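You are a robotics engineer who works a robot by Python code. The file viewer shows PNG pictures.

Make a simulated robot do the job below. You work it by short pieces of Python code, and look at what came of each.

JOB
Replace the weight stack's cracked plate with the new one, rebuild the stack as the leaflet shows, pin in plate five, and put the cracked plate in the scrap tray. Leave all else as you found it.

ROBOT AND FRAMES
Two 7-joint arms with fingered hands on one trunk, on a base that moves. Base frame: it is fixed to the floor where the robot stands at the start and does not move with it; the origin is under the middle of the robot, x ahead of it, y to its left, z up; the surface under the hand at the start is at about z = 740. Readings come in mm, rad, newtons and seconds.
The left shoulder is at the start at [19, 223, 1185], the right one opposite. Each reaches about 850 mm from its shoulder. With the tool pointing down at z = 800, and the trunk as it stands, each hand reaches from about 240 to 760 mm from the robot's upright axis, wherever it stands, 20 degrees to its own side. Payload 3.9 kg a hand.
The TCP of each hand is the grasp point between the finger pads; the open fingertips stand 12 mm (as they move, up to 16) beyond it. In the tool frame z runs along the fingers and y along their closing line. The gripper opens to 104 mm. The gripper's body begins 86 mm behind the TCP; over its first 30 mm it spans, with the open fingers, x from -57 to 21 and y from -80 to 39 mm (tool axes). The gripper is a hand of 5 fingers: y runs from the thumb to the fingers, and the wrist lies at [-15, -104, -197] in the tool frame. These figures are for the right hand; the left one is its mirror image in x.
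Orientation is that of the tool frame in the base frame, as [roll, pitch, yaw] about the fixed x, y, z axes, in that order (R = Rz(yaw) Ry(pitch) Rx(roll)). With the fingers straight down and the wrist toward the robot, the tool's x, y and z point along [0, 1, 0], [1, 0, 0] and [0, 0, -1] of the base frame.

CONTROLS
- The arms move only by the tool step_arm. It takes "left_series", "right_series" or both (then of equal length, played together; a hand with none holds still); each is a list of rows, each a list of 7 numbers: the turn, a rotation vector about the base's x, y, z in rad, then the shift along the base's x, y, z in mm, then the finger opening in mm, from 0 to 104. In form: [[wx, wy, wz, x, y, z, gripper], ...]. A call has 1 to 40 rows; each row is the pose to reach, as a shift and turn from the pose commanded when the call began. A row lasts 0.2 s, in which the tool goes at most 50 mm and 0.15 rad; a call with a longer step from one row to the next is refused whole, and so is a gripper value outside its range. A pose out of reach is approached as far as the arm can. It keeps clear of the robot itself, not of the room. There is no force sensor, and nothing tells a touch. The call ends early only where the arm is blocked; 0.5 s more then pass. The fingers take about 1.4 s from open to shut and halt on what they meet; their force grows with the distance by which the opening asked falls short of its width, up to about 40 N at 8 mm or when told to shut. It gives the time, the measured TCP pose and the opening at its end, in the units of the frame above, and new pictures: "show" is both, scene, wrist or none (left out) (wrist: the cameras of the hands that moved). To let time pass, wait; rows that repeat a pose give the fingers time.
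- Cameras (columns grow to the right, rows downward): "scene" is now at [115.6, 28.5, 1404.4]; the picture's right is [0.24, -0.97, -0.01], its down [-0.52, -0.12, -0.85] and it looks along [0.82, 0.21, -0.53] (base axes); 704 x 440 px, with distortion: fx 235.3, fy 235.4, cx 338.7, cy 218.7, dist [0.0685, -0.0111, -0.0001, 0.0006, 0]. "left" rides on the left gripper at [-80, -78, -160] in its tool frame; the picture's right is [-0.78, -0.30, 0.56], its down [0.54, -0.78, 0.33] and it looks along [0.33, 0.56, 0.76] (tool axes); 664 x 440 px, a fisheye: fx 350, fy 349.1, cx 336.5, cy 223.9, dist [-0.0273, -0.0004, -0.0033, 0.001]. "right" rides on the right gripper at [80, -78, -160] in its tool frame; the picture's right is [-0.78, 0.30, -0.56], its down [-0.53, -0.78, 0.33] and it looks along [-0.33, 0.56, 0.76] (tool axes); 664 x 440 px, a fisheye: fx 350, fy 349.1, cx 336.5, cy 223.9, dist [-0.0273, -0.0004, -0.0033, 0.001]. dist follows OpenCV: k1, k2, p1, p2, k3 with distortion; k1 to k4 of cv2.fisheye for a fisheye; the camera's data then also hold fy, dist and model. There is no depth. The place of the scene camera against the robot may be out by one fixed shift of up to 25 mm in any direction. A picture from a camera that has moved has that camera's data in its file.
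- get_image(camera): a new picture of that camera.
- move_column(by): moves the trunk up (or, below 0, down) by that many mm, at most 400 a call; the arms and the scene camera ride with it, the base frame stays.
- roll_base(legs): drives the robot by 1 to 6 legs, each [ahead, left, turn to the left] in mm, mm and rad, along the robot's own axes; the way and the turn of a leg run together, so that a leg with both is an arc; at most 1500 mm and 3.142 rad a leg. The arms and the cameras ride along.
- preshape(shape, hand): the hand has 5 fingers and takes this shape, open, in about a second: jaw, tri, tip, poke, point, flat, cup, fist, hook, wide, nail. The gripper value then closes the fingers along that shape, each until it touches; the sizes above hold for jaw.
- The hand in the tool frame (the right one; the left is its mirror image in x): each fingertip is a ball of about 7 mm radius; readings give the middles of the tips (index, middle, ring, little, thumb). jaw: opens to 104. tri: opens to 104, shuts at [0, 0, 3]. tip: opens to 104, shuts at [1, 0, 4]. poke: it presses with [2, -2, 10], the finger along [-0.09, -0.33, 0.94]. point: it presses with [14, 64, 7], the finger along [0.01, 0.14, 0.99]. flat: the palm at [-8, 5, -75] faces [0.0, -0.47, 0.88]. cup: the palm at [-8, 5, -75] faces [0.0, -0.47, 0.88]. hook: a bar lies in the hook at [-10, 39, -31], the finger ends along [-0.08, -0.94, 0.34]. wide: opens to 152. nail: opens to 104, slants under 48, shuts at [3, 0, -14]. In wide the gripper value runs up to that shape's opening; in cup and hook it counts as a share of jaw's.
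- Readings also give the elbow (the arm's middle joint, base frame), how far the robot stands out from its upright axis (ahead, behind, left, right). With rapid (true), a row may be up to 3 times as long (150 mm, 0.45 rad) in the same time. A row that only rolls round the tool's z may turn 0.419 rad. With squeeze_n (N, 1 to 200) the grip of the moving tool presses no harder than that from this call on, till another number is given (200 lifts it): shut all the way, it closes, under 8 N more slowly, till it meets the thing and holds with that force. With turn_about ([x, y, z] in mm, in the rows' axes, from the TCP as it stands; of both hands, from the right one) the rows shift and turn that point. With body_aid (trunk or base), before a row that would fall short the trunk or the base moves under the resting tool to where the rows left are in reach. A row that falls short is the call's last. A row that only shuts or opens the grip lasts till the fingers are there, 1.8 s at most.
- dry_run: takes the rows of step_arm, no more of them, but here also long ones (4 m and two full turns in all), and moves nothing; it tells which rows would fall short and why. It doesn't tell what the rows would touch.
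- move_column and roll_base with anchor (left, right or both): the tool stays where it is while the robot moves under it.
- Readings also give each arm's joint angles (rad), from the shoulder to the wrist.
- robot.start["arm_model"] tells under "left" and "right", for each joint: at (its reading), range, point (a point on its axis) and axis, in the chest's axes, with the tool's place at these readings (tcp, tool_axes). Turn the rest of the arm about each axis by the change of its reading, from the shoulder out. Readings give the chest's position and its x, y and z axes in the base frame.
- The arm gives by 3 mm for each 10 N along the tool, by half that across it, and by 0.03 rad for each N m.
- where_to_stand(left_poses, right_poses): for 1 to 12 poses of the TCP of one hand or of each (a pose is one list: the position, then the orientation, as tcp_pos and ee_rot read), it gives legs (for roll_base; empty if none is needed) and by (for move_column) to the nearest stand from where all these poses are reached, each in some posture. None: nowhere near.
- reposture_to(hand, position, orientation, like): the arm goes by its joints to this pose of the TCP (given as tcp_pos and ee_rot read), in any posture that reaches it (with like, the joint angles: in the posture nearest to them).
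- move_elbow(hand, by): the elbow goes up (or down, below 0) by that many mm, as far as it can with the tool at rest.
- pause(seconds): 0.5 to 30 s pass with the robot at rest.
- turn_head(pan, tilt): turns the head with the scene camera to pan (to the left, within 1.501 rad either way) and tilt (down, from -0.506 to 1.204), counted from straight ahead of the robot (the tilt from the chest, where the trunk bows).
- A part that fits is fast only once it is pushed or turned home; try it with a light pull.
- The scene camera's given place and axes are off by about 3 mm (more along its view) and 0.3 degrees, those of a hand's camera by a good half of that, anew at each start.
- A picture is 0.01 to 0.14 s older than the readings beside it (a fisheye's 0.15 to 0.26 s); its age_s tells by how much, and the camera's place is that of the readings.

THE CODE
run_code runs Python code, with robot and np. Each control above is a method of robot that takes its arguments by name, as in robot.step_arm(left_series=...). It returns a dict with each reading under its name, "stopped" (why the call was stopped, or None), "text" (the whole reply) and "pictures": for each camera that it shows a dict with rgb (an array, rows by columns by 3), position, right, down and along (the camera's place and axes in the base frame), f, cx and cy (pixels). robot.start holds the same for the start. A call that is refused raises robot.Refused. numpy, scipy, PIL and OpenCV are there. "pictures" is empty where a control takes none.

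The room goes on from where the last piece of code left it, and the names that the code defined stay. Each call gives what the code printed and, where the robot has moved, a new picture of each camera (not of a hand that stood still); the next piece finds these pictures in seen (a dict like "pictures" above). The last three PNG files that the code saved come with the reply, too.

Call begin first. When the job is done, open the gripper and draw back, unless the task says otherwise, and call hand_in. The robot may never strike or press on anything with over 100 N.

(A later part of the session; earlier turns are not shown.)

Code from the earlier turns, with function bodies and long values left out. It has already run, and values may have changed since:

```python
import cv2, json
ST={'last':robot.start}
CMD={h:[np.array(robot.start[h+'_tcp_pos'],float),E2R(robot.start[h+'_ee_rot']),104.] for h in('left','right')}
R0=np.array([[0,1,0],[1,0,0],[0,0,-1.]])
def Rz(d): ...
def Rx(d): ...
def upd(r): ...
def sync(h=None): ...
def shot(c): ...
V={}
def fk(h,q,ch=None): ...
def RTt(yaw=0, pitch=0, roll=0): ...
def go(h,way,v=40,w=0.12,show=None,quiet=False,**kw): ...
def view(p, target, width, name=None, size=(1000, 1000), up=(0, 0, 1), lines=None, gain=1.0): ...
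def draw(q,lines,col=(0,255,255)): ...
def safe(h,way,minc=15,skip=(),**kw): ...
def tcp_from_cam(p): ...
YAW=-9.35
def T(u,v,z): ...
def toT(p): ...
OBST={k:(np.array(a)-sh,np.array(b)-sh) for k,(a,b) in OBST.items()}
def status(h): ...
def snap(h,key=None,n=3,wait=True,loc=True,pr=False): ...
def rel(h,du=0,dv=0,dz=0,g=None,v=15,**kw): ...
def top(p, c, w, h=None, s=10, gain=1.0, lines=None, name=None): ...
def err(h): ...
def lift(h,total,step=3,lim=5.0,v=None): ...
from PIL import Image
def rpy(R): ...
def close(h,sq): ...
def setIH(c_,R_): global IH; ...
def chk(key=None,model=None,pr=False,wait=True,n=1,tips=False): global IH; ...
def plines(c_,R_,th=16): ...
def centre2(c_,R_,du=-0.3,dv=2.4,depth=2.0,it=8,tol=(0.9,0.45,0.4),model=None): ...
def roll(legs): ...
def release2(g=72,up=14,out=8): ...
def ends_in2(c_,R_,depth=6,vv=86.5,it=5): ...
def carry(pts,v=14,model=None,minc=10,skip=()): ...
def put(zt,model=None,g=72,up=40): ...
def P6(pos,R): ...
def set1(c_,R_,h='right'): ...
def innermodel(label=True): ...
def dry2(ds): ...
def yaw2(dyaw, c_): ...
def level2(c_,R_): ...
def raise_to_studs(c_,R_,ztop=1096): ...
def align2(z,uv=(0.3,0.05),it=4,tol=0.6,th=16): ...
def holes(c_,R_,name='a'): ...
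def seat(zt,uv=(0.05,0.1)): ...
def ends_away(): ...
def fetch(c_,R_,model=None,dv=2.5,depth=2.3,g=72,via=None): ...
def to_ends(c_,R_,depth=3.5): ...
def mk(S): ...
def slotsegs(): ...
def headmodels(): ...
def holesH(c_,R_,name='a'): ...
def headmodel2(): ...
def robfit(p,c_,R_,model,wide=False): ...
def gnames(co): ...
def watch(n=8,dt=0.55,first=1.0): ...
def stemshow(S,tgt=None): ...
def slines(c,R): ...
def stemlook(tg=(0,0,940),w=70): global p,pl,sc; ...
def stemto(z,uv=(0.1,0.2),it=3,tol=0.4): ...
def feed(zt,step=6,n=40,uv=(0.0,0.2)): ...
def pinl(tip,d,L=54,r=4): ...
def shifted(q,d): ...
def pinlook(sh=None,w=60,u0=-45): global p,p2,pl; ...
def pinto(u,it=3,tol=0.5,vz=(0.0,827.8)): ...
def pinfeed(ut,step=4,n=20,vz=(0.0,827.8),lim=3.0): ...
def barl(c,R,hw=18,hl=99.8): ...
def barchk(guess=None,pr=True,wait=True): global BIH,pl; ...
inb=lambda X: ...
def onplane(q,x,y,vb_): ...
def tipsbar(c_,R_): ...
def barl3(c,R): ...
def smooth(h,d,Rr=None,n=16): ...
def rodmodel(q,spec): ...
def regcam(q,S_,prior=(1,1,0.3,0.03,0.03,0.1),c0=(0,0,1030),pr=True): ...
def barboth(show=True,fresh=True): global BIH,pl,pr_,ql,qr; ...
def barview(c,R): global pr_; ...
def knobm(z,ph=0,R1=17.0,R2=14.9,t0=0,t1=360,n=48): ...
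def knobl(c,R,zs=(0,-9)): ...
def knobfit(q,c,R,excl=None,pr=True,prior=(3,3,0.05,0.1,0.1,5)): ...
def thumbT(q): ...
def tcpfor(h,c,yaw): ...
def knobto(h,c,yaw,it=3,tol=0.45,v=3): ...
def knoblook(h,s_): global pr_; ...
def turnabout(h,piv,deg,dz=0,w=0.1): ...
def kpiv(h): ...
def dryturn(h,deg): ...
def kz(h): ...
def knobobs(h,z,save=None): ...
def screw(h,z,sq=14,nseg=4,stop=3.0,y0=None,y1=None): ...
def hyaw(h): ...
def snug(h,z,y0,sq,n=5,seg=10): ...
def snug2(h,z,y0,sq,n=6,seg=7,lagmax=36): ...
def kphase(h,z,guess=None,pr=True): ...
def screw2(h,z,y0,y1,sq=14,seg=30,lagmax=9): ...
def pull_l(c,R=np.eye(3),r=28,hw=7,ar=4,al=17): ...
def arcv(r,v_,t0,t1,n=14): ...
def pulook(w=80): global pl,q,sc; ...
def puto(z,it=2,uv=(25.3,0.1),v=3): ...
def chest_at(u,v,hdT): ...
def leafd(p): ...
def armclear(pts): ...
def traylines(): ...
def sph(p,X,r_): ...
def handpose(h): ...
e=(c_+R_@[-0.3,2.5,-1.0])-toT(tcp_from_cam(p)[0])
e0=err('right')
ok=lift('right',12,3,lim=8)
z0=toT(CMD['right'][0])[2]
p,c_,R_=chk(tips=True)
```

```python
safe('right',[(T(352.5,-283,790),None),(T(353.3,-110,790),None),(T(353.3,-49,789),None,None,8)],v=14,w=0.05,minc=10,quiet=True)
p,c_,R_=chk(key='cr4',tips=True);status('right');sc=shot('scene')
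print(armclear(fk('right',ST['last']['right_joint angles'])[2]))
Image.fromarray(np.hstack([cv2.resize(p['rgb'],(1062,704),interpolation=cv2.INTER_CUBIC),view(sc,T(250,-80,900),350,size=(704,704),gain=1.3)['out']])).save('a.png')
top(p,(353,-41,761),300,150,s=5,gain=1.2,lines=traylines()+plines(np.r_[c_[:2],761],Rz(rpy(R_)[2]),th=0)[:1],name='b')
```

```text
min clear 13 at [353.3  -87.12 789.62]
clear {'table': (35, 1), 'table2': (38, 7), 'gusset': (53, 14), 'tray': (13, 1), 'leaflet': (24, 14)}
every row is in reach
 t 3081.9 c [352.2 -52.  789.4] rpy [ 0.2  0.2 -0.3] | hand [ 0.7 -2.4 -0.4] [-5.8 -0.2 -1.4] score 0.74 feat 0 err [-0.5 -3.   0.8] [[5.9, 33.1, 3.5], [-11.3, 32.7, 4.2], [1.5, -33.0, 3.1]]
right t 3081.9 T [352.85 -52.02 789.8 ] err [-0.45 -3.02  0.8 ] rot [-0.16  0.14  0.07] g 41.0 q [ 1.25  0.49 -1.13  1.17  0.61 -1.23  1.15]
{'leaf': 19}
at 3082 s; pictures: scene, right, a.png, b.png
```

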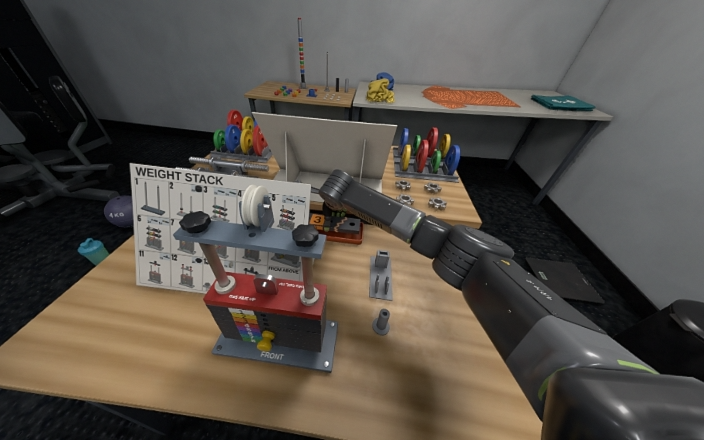

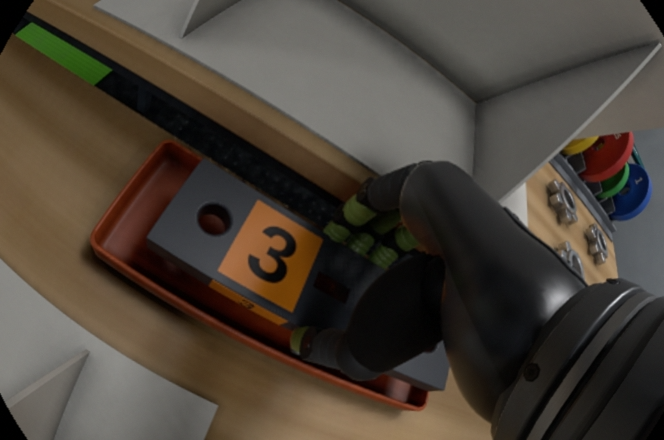

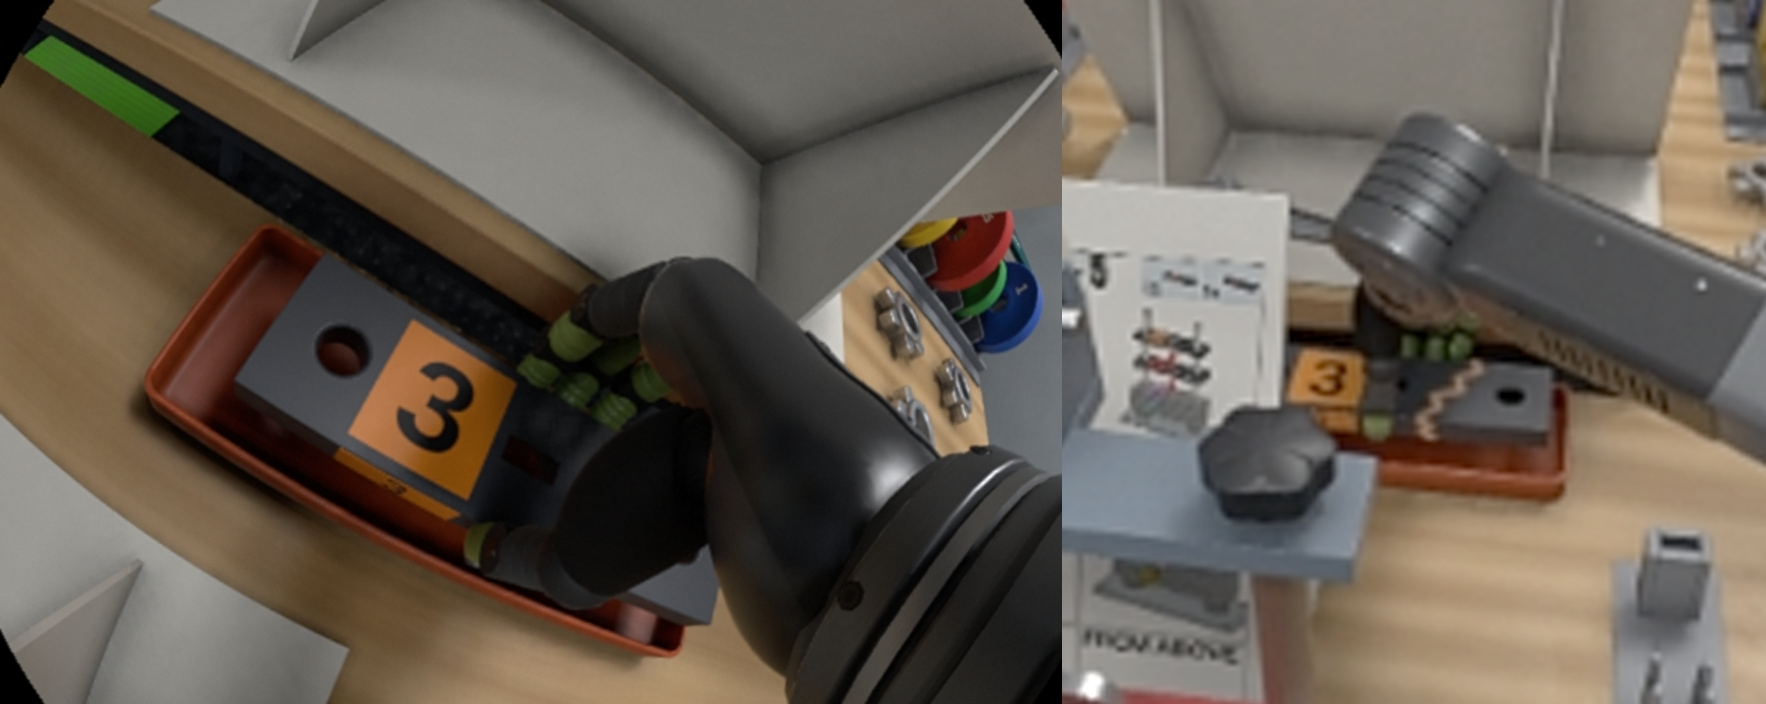

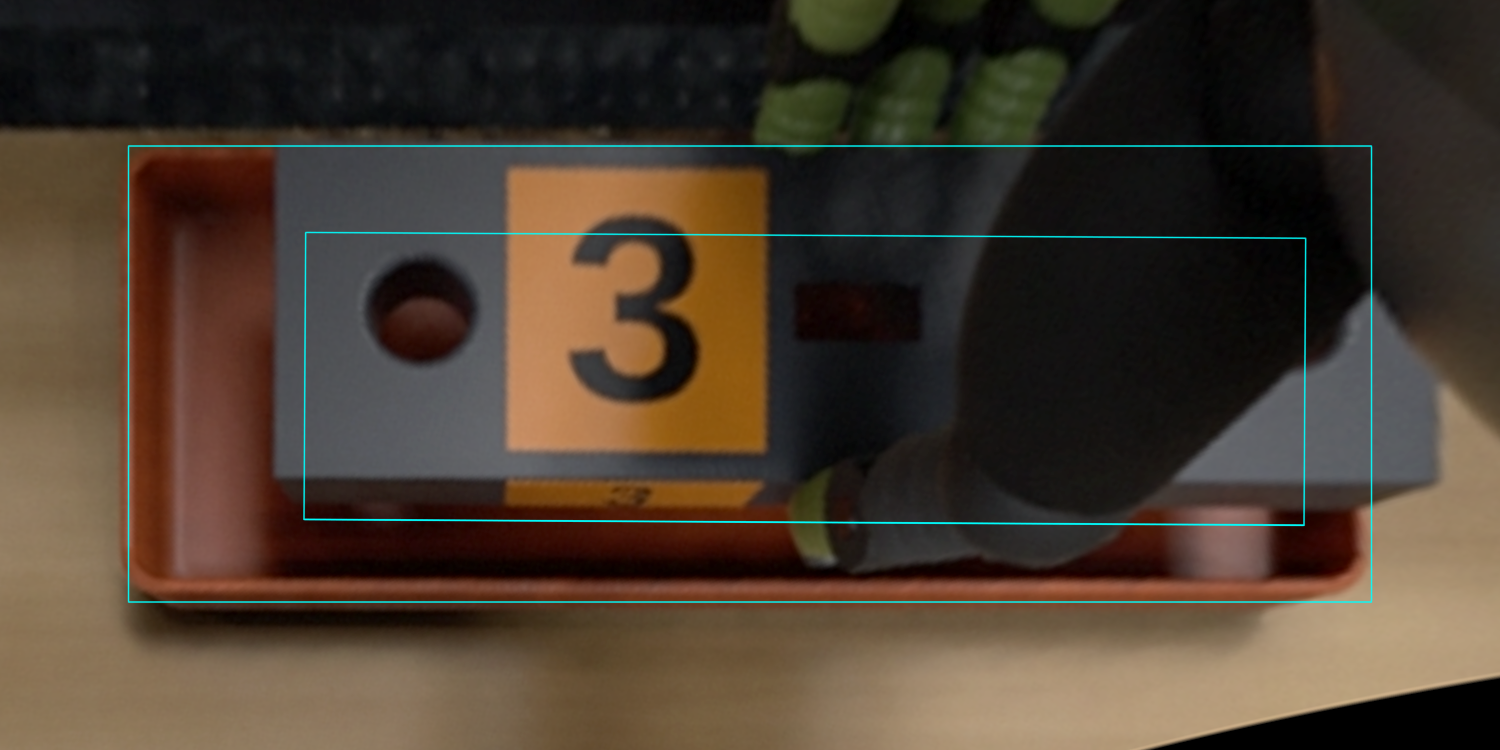

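```python
rel('right',2.5,0.5,-19,v=5,quiet=True);p,c_,R_=chk(tips=True,wait=False);status('right')
top(p,(353,-41,761),300,150,s=5,gain=1.3,lines=traylines()+plines(np.r_[c_[:2],761],Rz(rpy(R_)[2]),th=0)[:1],name='b')
```

```text
t 3083.0 c [355.8 -52.1 770.1] rpy [ 0.1 -0.6 -0.4] | hand [ 0.6 -2.3 -0.3] [-5.8 -0.9 -1.5] score 0.71 feat 0 err [-1.  -1.3 -0.6] [[5.9, 33.1, 3.5], [-11.3, 32.7, 4.2], [1.5, -33.0, 3.1]]
right t 3083.0 T [354.81 -49.77 769.4 ] err [-0.99 -1.27 -0.6 ] rot [-0.16  0.14  0.07] g 41.0 q [ 1.23  0.47 -1.13  1.12  0.59 -1.18  1.15]
at 3083 s; pictures: scene, right, b.png
```

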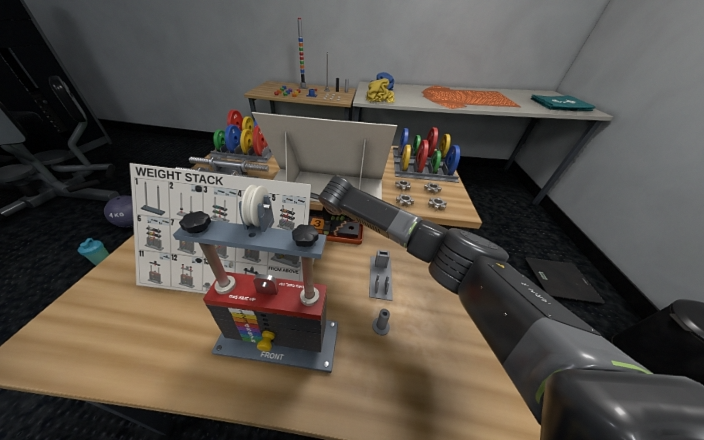

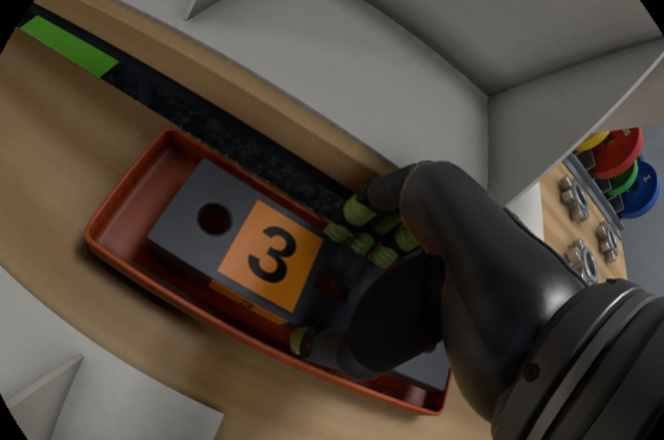

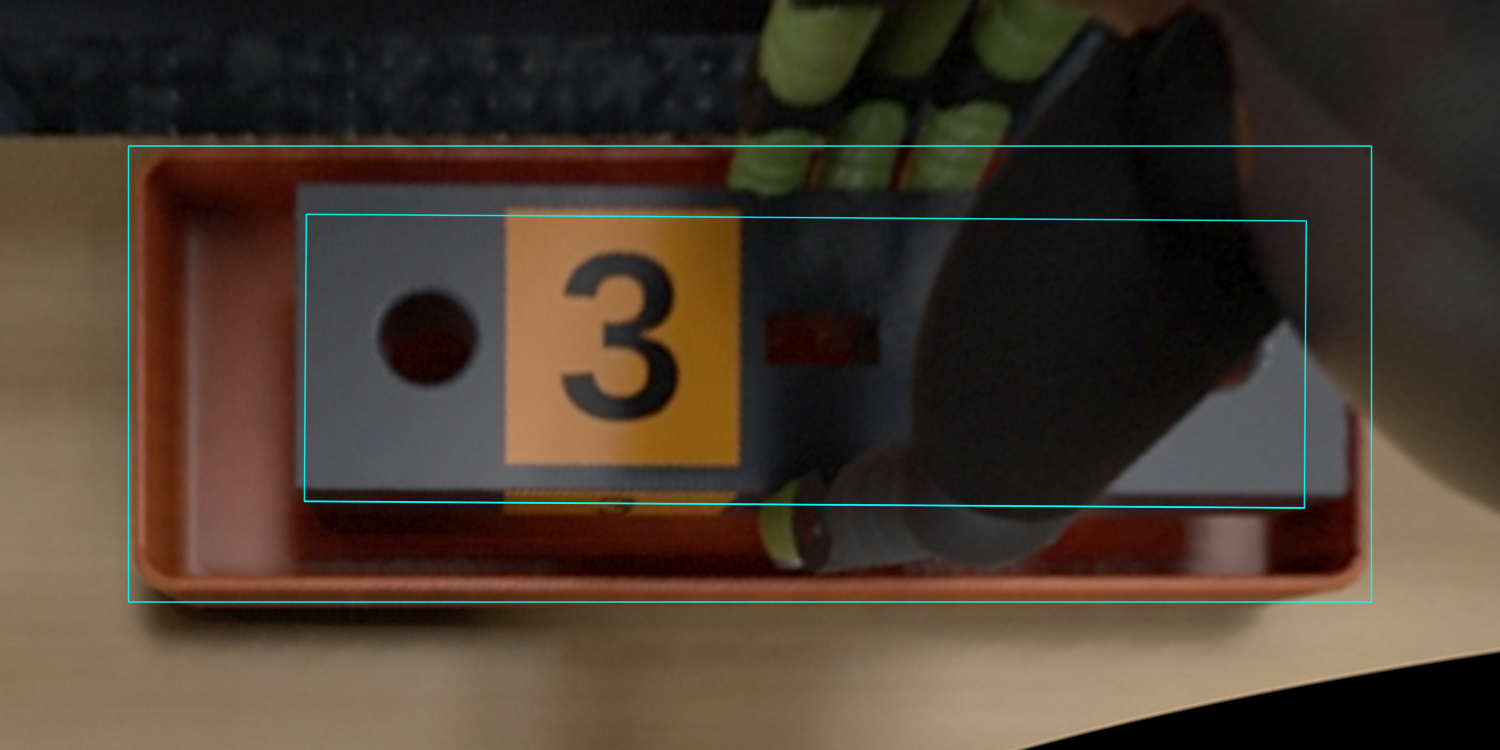

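```python
e0=err('right')[0][2]
for i in range(5):
    rel('right',-0.2,0,-3.5,v=2,quiet=True);p,c_,R_=chk(wait=False,tips=True)
    if err('right')[0][2]-e0>3.5: break
status('right')
top(p,(353,-41,761),300,150,s=5,gain=1.3,lines=traylines(),name='b')
```

```text
t 3083.9 c [354.7 -50.7 767.3] rpy [-0.1 -0.7 -0.6] | hand [ 0.6 -2.3 -0.3] [-6.  -0.9 -1.6] score 0.67 feat 0 err [-1.2 -0.9 -0.2] [[5.9, 33.1, 3.5], [-11.3, 32.7, 4.2], [1.5, -33.0, 3.1]]
 t 3084.6 c [354.6 -51.5 768.5] rpy [-0.1 -0.9 -0.6] | hand [ 0.6 -2.7 -0.3] [-6.  -1.  -1.6] score 0.69 feat 0 err [-0.9 -1.1  2.9] [[5.9, 33.1, 3.5], [-11.3, 32.7, 4.2], [-0.8, -33.3, 3.2]]
 t 3085.2 c [354.1 -51.2 767.7] rpy [-0.2 -1.1 -0.7] | hand [ 0.6 -2.6 -0.2] [-6.1 -1.  -1.6] score 0.69 feat 0 err [-0.2 -1.1  7.8] [[5.9, 33.1, 3.5], [-11.3, 32.7, 4.2], [-0.8, -33.3, 3.2]]
right t 3085.2 T [354.99 -49.64 767.3 ] err [-0.21 -1.14  7.8 ] rot [-0.21 -0.27  0.03] g 41.3 q [ 1.22  0.47 -1.13  1.11  0.57 -1.17  1.16]
at 3085 s; pictures: scene, right, b.png
```

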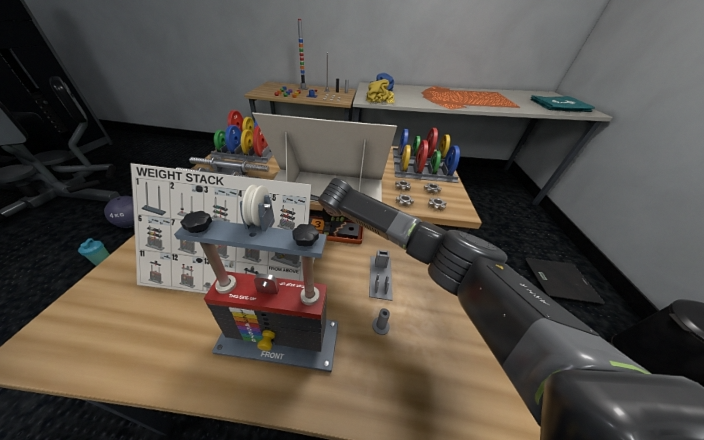

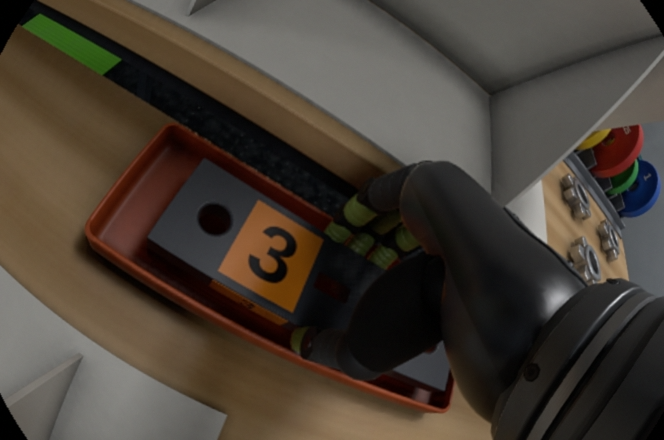

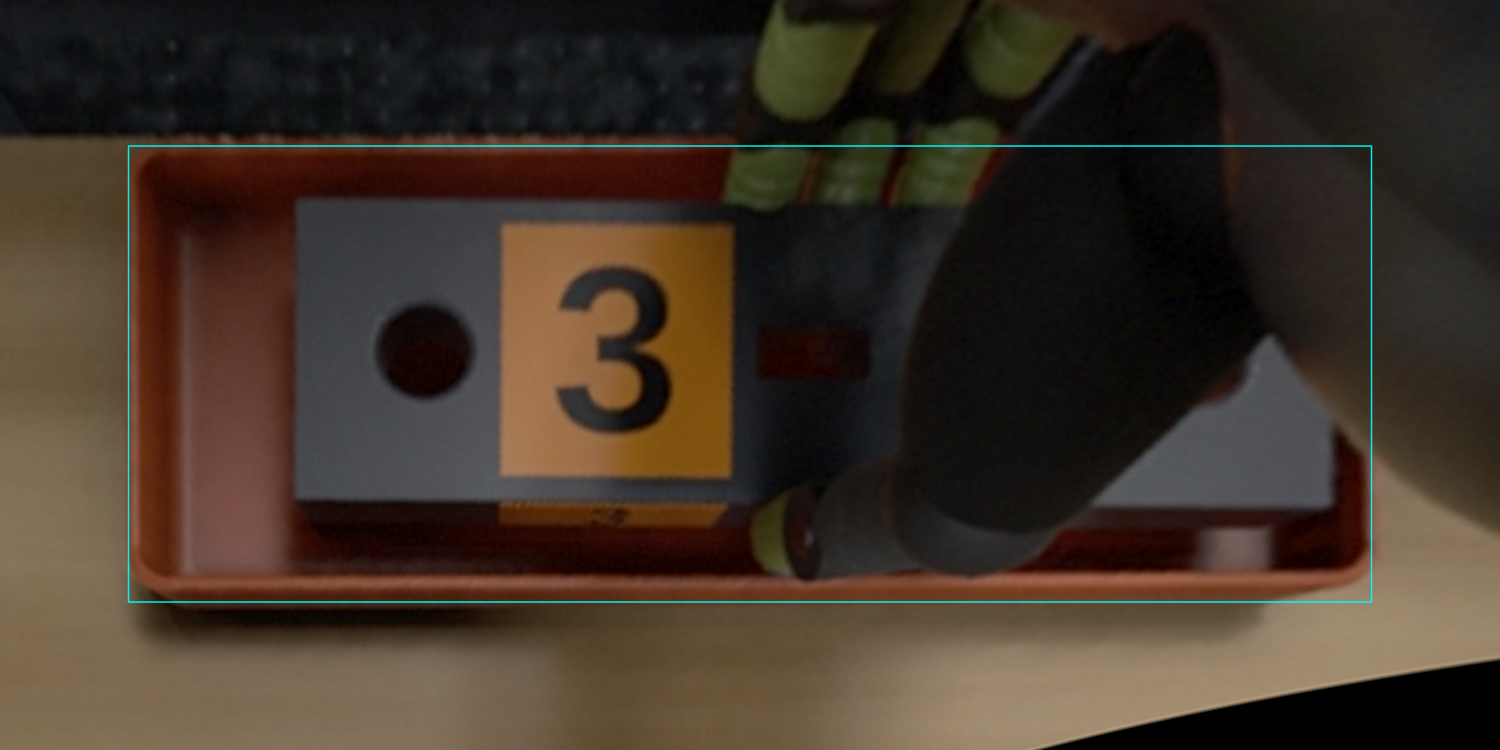

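```python
rel('right',0,0,9,v=4,quiet=True);rel('right',2.6,0,0,v=2,quiet=True);p,c_,R_=chk(wait=False)
e0=err('right')[0][2]
for i in range(5):
    rel('right',0,0,-3,v=2,quiet=True);p,c_,R_=chk(wait=False,tips=True)
    if err('right')[0][2]-e0>3: break
status('right')
top(p,(353,-41,761),300,150,s=5,gain=1.3,lines=traylines(),name='b')
```

```text
t 3088.6 c [356.9 -50.6 768.7] rpy [-0.  -0.6 -0.2] | hand [ 0.5 -2.8 -0.2] [-6.  -0.8 -1.2] score 0.66 feat 0 err [-0.7  0.   0.7] 
 t 3089.3 c [356.6 -51.7 767.4] rpy [-0.1 -0.8 -0.2] | hand [ 0.4 -2.8 -0.3] [-6.  -0.9 -1.3] score 0.71 feat 0 err [-0.9 -0.7  2.7] [[5.9, 33.1, 3.5], [-11.3, 32.7, 4.2], [-0.8, -33.3, 3.2]]
 t 3090.0 c [356.8 -51.3 768.5] rpy [-0.8 -1.1 -0.3] | hand [ 0.5 -2.8 -0.3] [-6.8 -1.  -1.2] score 0.68 feat 0 err [-0.5 -0.5  5.2] [[5.9, 33.1, 3.5], [-10.1, 33.5, 3.0], [-0.8, -33.3, 3.2]]
right t 3090.0 T [357.31 -48.96 767.7 ] err [-0.49 -0.46  5.2 ] rot [-0.27 -0.1  -0.13] g 41.1 q [ 1.22  0.46 -1.13  1.1   0.57 -1.17  1.15]
at 3090 s; pictures: scene, b.png
```

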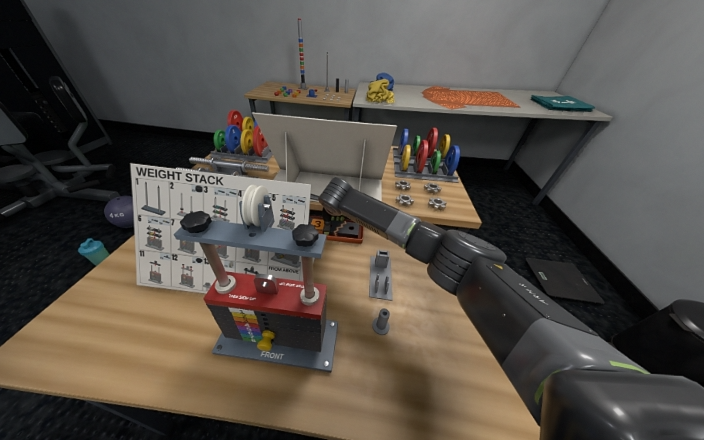

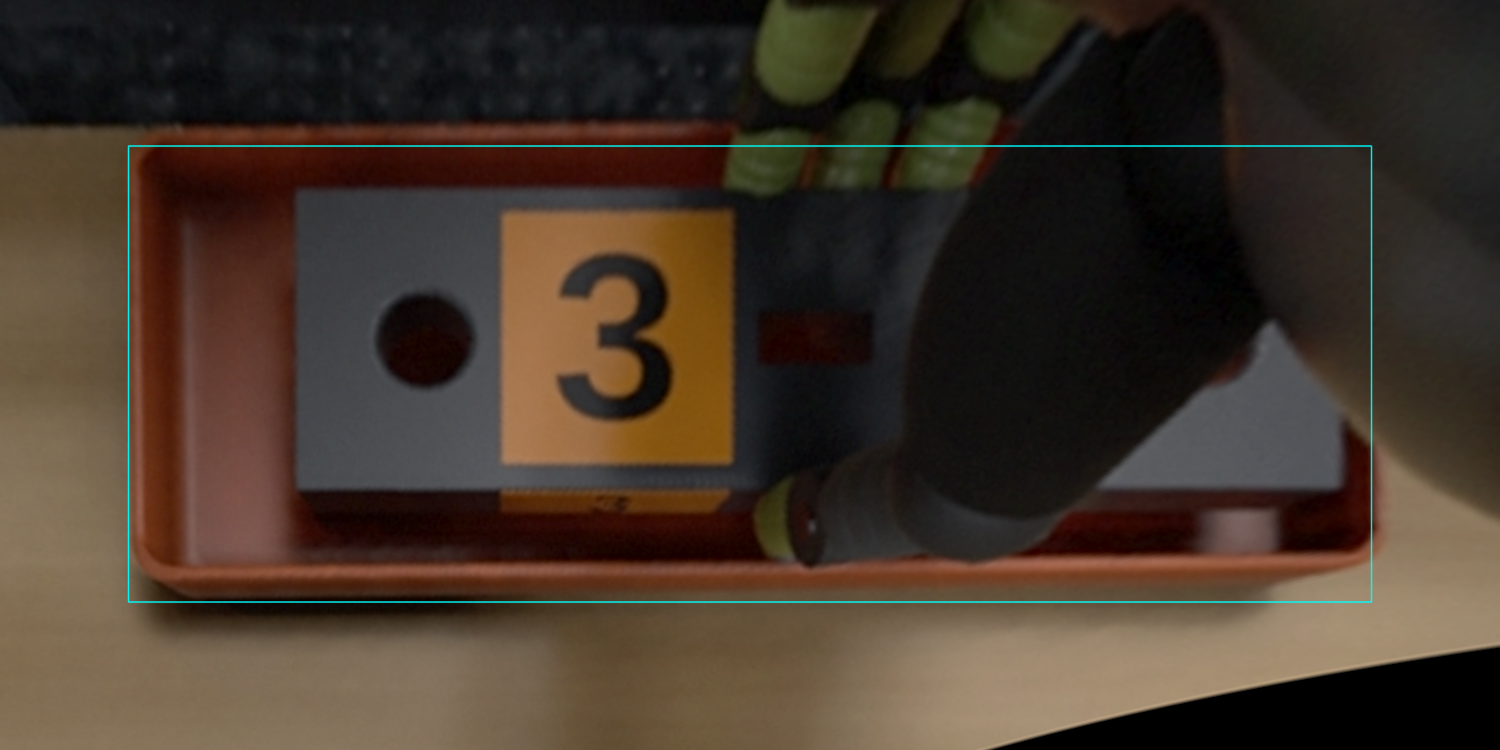

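```python
rel('right',-1,0,3,v=2,quiet=True);p,c_,R_=chk(wait=False)
for sq in (28,20,15,11,8,6):
    go('right',[(None,None,0)],squeeze_n=sq,quiet=True);upd(robot.pause(seconds=1.5));print('sq',sq,ST['last']['right_grip_width'])
    p,c_,R_=chk(wait=False,tips=True)
    if ST['sc']<0.4 or c_[2]<761: break
status('right')
top(p,(353,-41,761),300,150,s=5,gain=1.3,lines=traylines(),name='b');Image.fromarray(p['rgb']).resize((1328,880),Image.BICUBIC).save('a.png')
```

```text
t 3090.4 c [357.  -51.4 766.7] rpy [-1.  -1.3 -0.2] | hand [ 0.4 -2.9 -0.2] [-6.8 -1.2 -1.1] score 0.69 feat 0 err [ 0.2 -0.5  2.2] 
sq 28 43.0
 t 3092.6 c [355.8 -50.2 766.7] rpy [-1.4 -1.4  0.4] | hand [ 0.1 -2.7 -0.7] [-7.4 -1.4 -0.6] score 0.70 feat 0 err [-1.7 -0.1  0.6] [[5.9, 33.1, 3.5], [-10.1, 33.5, 3.0], [-1.2, -34.4, 3.3]]
sq 20 47.3
 t 3094.8 c [355.7 -50.3 765.7] rpy [-0.5 -2.4 -0.6] | hand [-0.1 -2.8 -2. ] [-6.5 -2.6 -1.6] score 0.71 feat 0 err [-1.6 -0.2  0.9] [[4.7, 33.1, 3.3], [-10.6, 33.1, 3.9], [0.0, -34.3, 3.1]]
sq 15 19.8
 t 3097.0 c [356.4 -50.5 762.4] rpy [ -1.7 -15.8  -1.2] | hand [-0.6 -3.4 -8. ] [ -7.9 -15.7  -0.7] score 0.48 feat 0 err [0.1 0.3 5. ] [[6.2, 10.1, 1.0], [-11.6, 12.7, 0.8], [2.0, -1.8, -2.0]]
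sq 11 3.8
 t 3101.3 c [356.5 -50.9 762. ] rpy [ -0.9 -15.8  -1.1] | hand [ 0.1 -4.2 -9.9] [ -7.2 -15.7  -0.7] score 0.52 feat 0 err [0.7 1.6 4. ] [[6.0, 7.3, 3.7], [-11.1, 4.9, 3.0], [0.4, -4.0, 0.9]]
sq 8 3.8
 t 3103.1 c [358.3 -50.9 758.8] rpy [-0.7 -1.2  0.2] | hand [  1.8  -4.6 -13.1] [-6.7 -1.  -0.9] score 0.52 feat 0 err [0.7 1.6 4. ] [[6.0, 7.3, 3.7], [-11.1, 4.9, 3.0], [0.4, -4.0, 0.9]]
right t 3103.1 T [357.48 -46.9  769.5 ] err [0.68 1.6  4.  ] rot [-0.09 -0.21  0.26] g 3.8 q [ 1.23  0.46 -1.12  1.1   0.58 -1.17  1.14]
at 3103 s; pictures: scene, right, b.png, a.png
```

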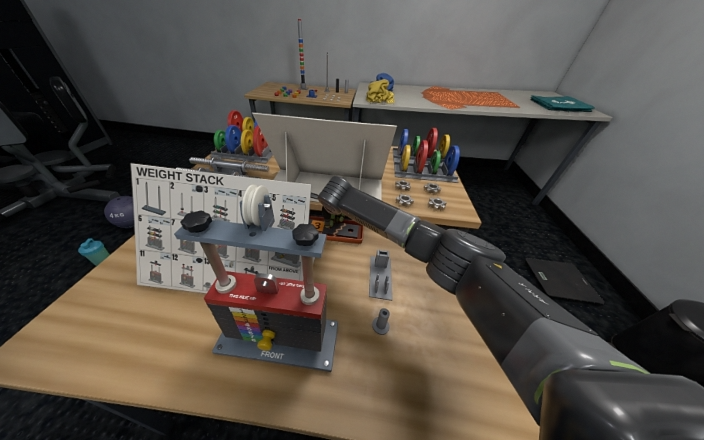

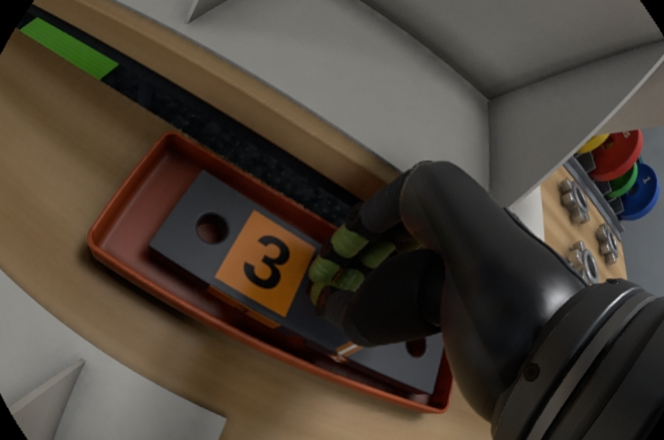

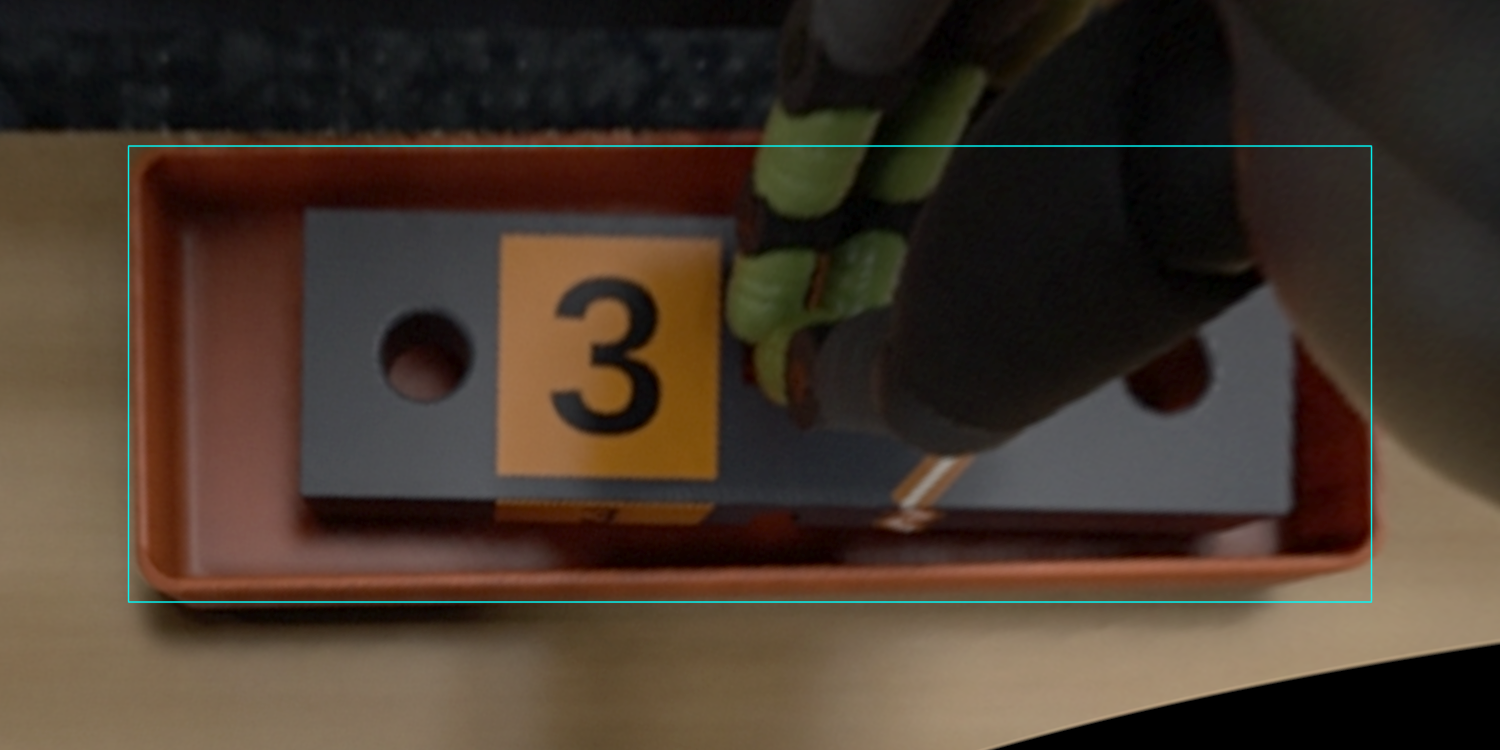

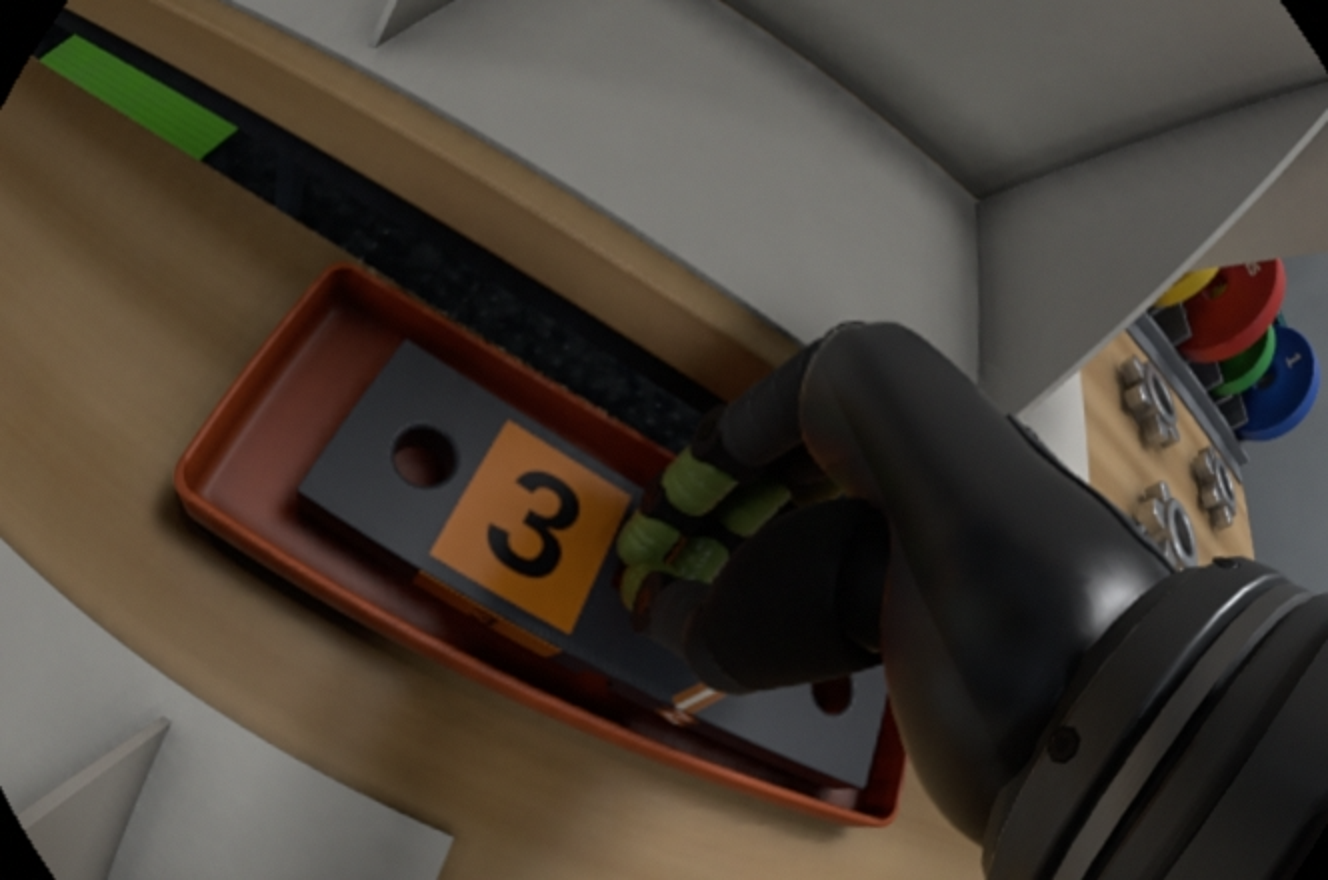

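```python
safe('right',[(T(354,-52,787),None),(T(350,-190,800),None),(T(330,-270,860),None)],v=14,minc=-15,skip=('tray',),quiet=True)
go('right',[(None,None,80)],squeeze_n=40)
safe('right',[(T(270,-250,900),RTt(25,0,0))],v=25)
q=snap('right','tray_end',pr=True)
Image.fromarray(np.vstack([top(x,(353,-41,761),300,150,s=4.5,gain=1.3,lines=traylines()) for x in (q,V['tray3'])])).save('b.png')
```

```text
min clear 19 at [355.4  -50.25 776.25]
clear {'table': (22, 1), 'table2': (31, 7), 'gusset': (19, 14), 'leaflet': (25, 13)}
every row is in reach
right t 3109.4 T [ 329.33 -271.76  860.3 ] err [-0.67 -1.76  0.3 ] rot [-0.16  0.03  0.11] g 80.4 q [ 1.13  1.13 -0.97  1.67  0.89 -1.23  1.01]
min clear 63 at [ 320.   -266.67  866.67]
clear {}
every row is in reach
right t 3110.7 T [ 268.79 -250.61  900.2 ] err [-1.21 -0.61  0.2 ] rot [ 0.09 -0.19  0.12] g 80.5 q [ 1.21  1.23 -0.99  1.88  1.07 -1.22  0.67]
 snap right feat 0 cam [ 267.13 -251.04  901.1 ] read [ 269.01 -250.68  899.9 ] cmd [ 270. -250.  900.]
at 3111 s; pictures: scene, right, b.png
```

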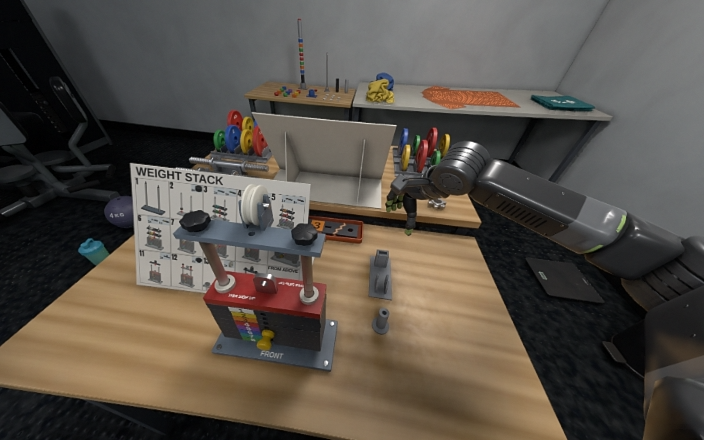

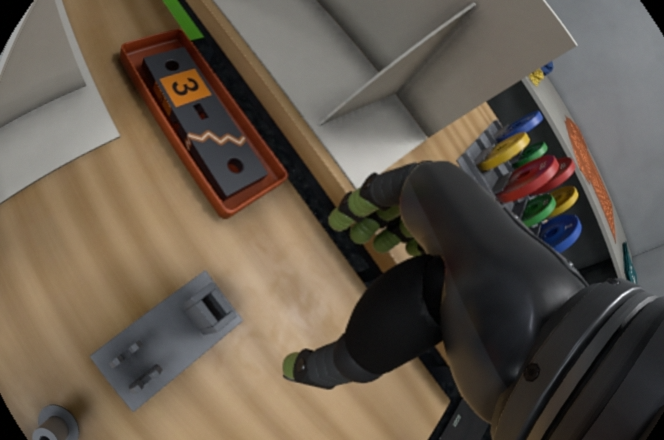

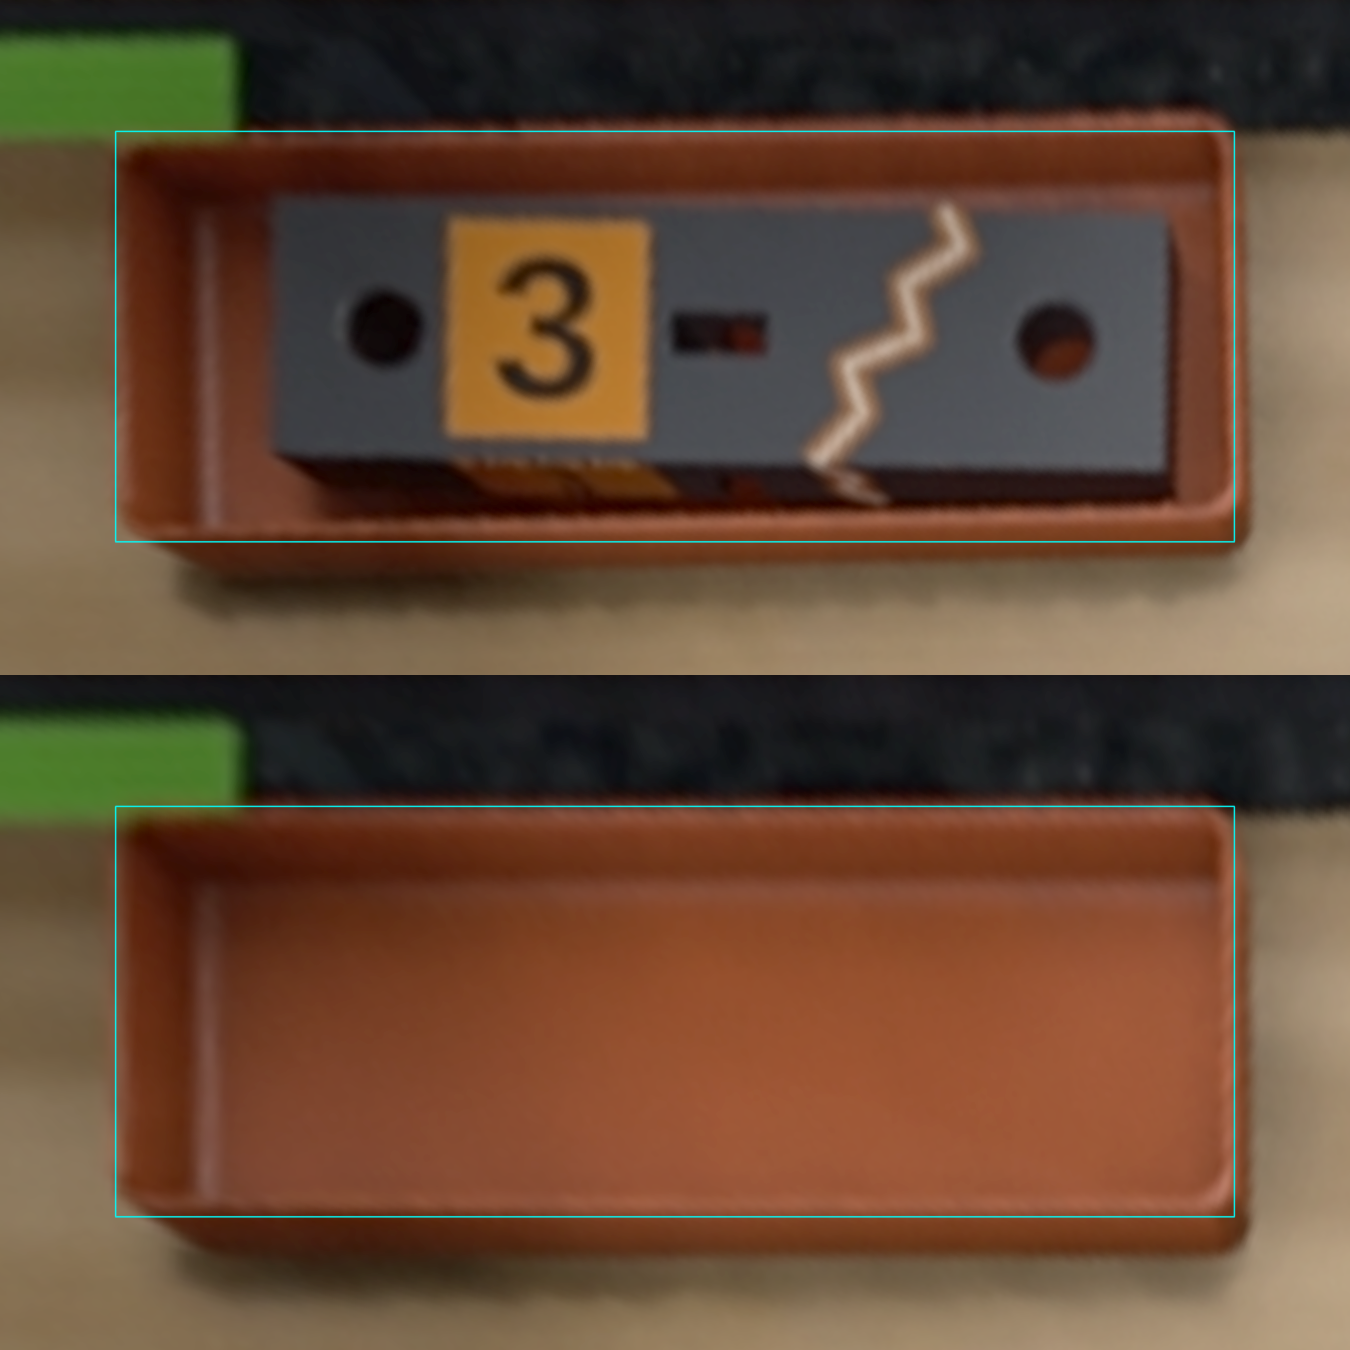

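```python
safe('right',[(T(170,-380,970),RTt(25,10,0))],v=35)
roll([[-29,105,0],[0,0,np.radians(-26.5)]])
r=upd(robot.move_column(by=100));print(r['stopped']);sync()
upd(robot.turn_head(pan=0.05,tilt=0.8))
status('right');status('left')
for k in ['r3','r4','r5','l3','l4','l5','pin_in','pin_inl','knobs_end']:
    p=V[k];tp,tR=p['tcp'],p['Rt'];print(k,toT(tp).round(0),rpy(Rz(-YAW)@tR@R0.T).round(0))
```

```text
min clear 101 at [ 261.67 -260.83  905.83]
clear {}
every row is in reach
right t 3113.1 T [ 167.68 -381.89  968.2 ] err [-2.32 -1.89 -1.8 ] rot [-0.15 -0.08 -0.17] g 80.5 q [ 1.19  1.97 -1.03  2.29  1.35 -0.79  0.59]
None [197.3, 193.3, -0.133] [-439.45  -86.7     0.  ]
None
right t 3118.7 T [ -52.65 -508.06 1068.9 ] err [-0.25  0.26 -0.3 ] rot [-0.   -0.11 -0.  ] g 80.5 q [ 0.78  1.96 -0.79  2.23  1.32 -0.68  0.67]
left t 3118.7 T [ -74.24  377.09 1071.2 ] err [ 0.72 -0.08  1.4 ] rot [ 0.02 -0.11 -0.11] g 52.9 q [ 0.78  1.99 -0.85  2.26  1.06 -0.64  0.94]
r3 [ -46. -170.  865.] [ 25. -26.  -1.]
r4 [  13. -184. 1056.] [  0. -20.  30.]
r5 [  30. -145. 1093.] [  0. -24.  35.]
l3 [-68. 156. 871.] [-17. -26.  -5.]
l4 [   1.  197. 1060.] [ -0. -25. -25.]
l5 [  30.  149. 1094.] [  0. -26. -32.]
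pin_in [-121.   -2.  829.] [-95.  30.  95.]
pin_inl [-67. 167. 875.] [-17. -26.  -5.]
knobs_end [   0.  -75. 1100.] [0. 0. 0.]
at 3119 s; pictures: scene, right, left
```

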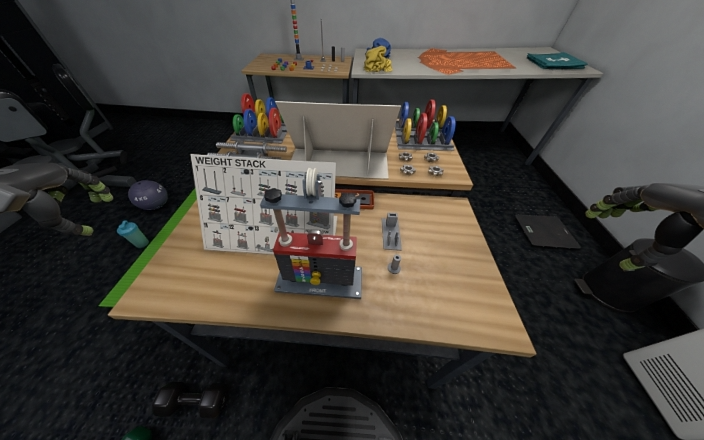

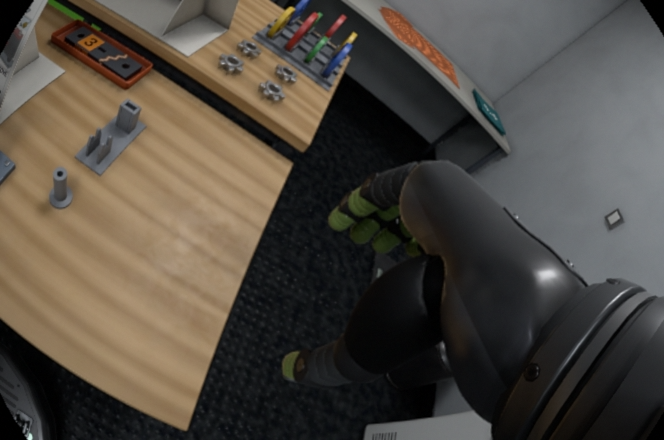

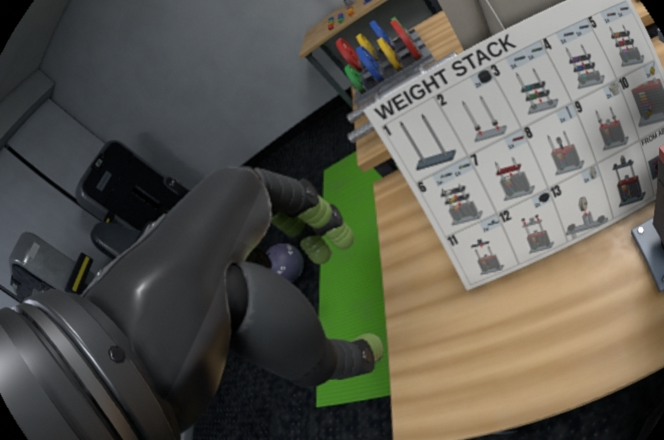

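```python
pL=V['pin_inl'];pR=V['r4']
safe('left',[(T(-80,260,950),pL['Rt']),(T(-75,172,878),pL['Rt'])],v=35,minc=20)
safe('right',[(T(-20,-300,1070),pR['Rt']),(T(10,-192,1056),pR['Rt'])],v=35,minc=20)
a=snap('left','endl',pr=True);b=snap('right','endr',pr=True,wait=False)
row1=np.hstack([view(x,T(-28,0,845),270,size=(950,800),gain=1.4)['out'] for x in (V['l3'],a)])
row2=np.hstack([view(x,T(0,0,1020),300,size=(950,800),gain=1.4)['out'] for x in (V['r4'],b)])
Image.fromarray(row1).save('a.png');Image.fromarray(row2).save('b.png')
```

```text
min clear 55 at [-75. 172. 878.]
clear {'plates': (55, 0)}
every row is in reach
left t 3121.7 T [-72.74 172.82 877.1 ] err [ 2.26  0.82 -0.9 ] rot [ 0.06 -0.01  0.17] g 52.9 q [ 1.61  1.4  -2.46  2.27 -0.76 -0.64  2.34]
min clear 62 at [  10. -192. 1056.]
clear {}
every row is in reach
right t 3125.1 T [  10.16 -192.16 1054.4 ] err [ 0.16 -0.16 -1.6 ] rot [0.02 0.08 0.06] g 80.5 q [ 0.94  0.89 -0.81  2.31  0.78 -1.22  0.71]
 snap left feat 79 cam [-71.01 173.12 876.86] read [-72.1  172.63 875.6 ] cmd [-75. 172. 878.]
 snap right feat 39 cam [  10.21 -191.48 1054.05] read [  10.18 -192.26 1054.3 ] cmd [  10. -192. 1056.]
at 3126 s; pictures: scene, right, left, a.png, b.png
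```

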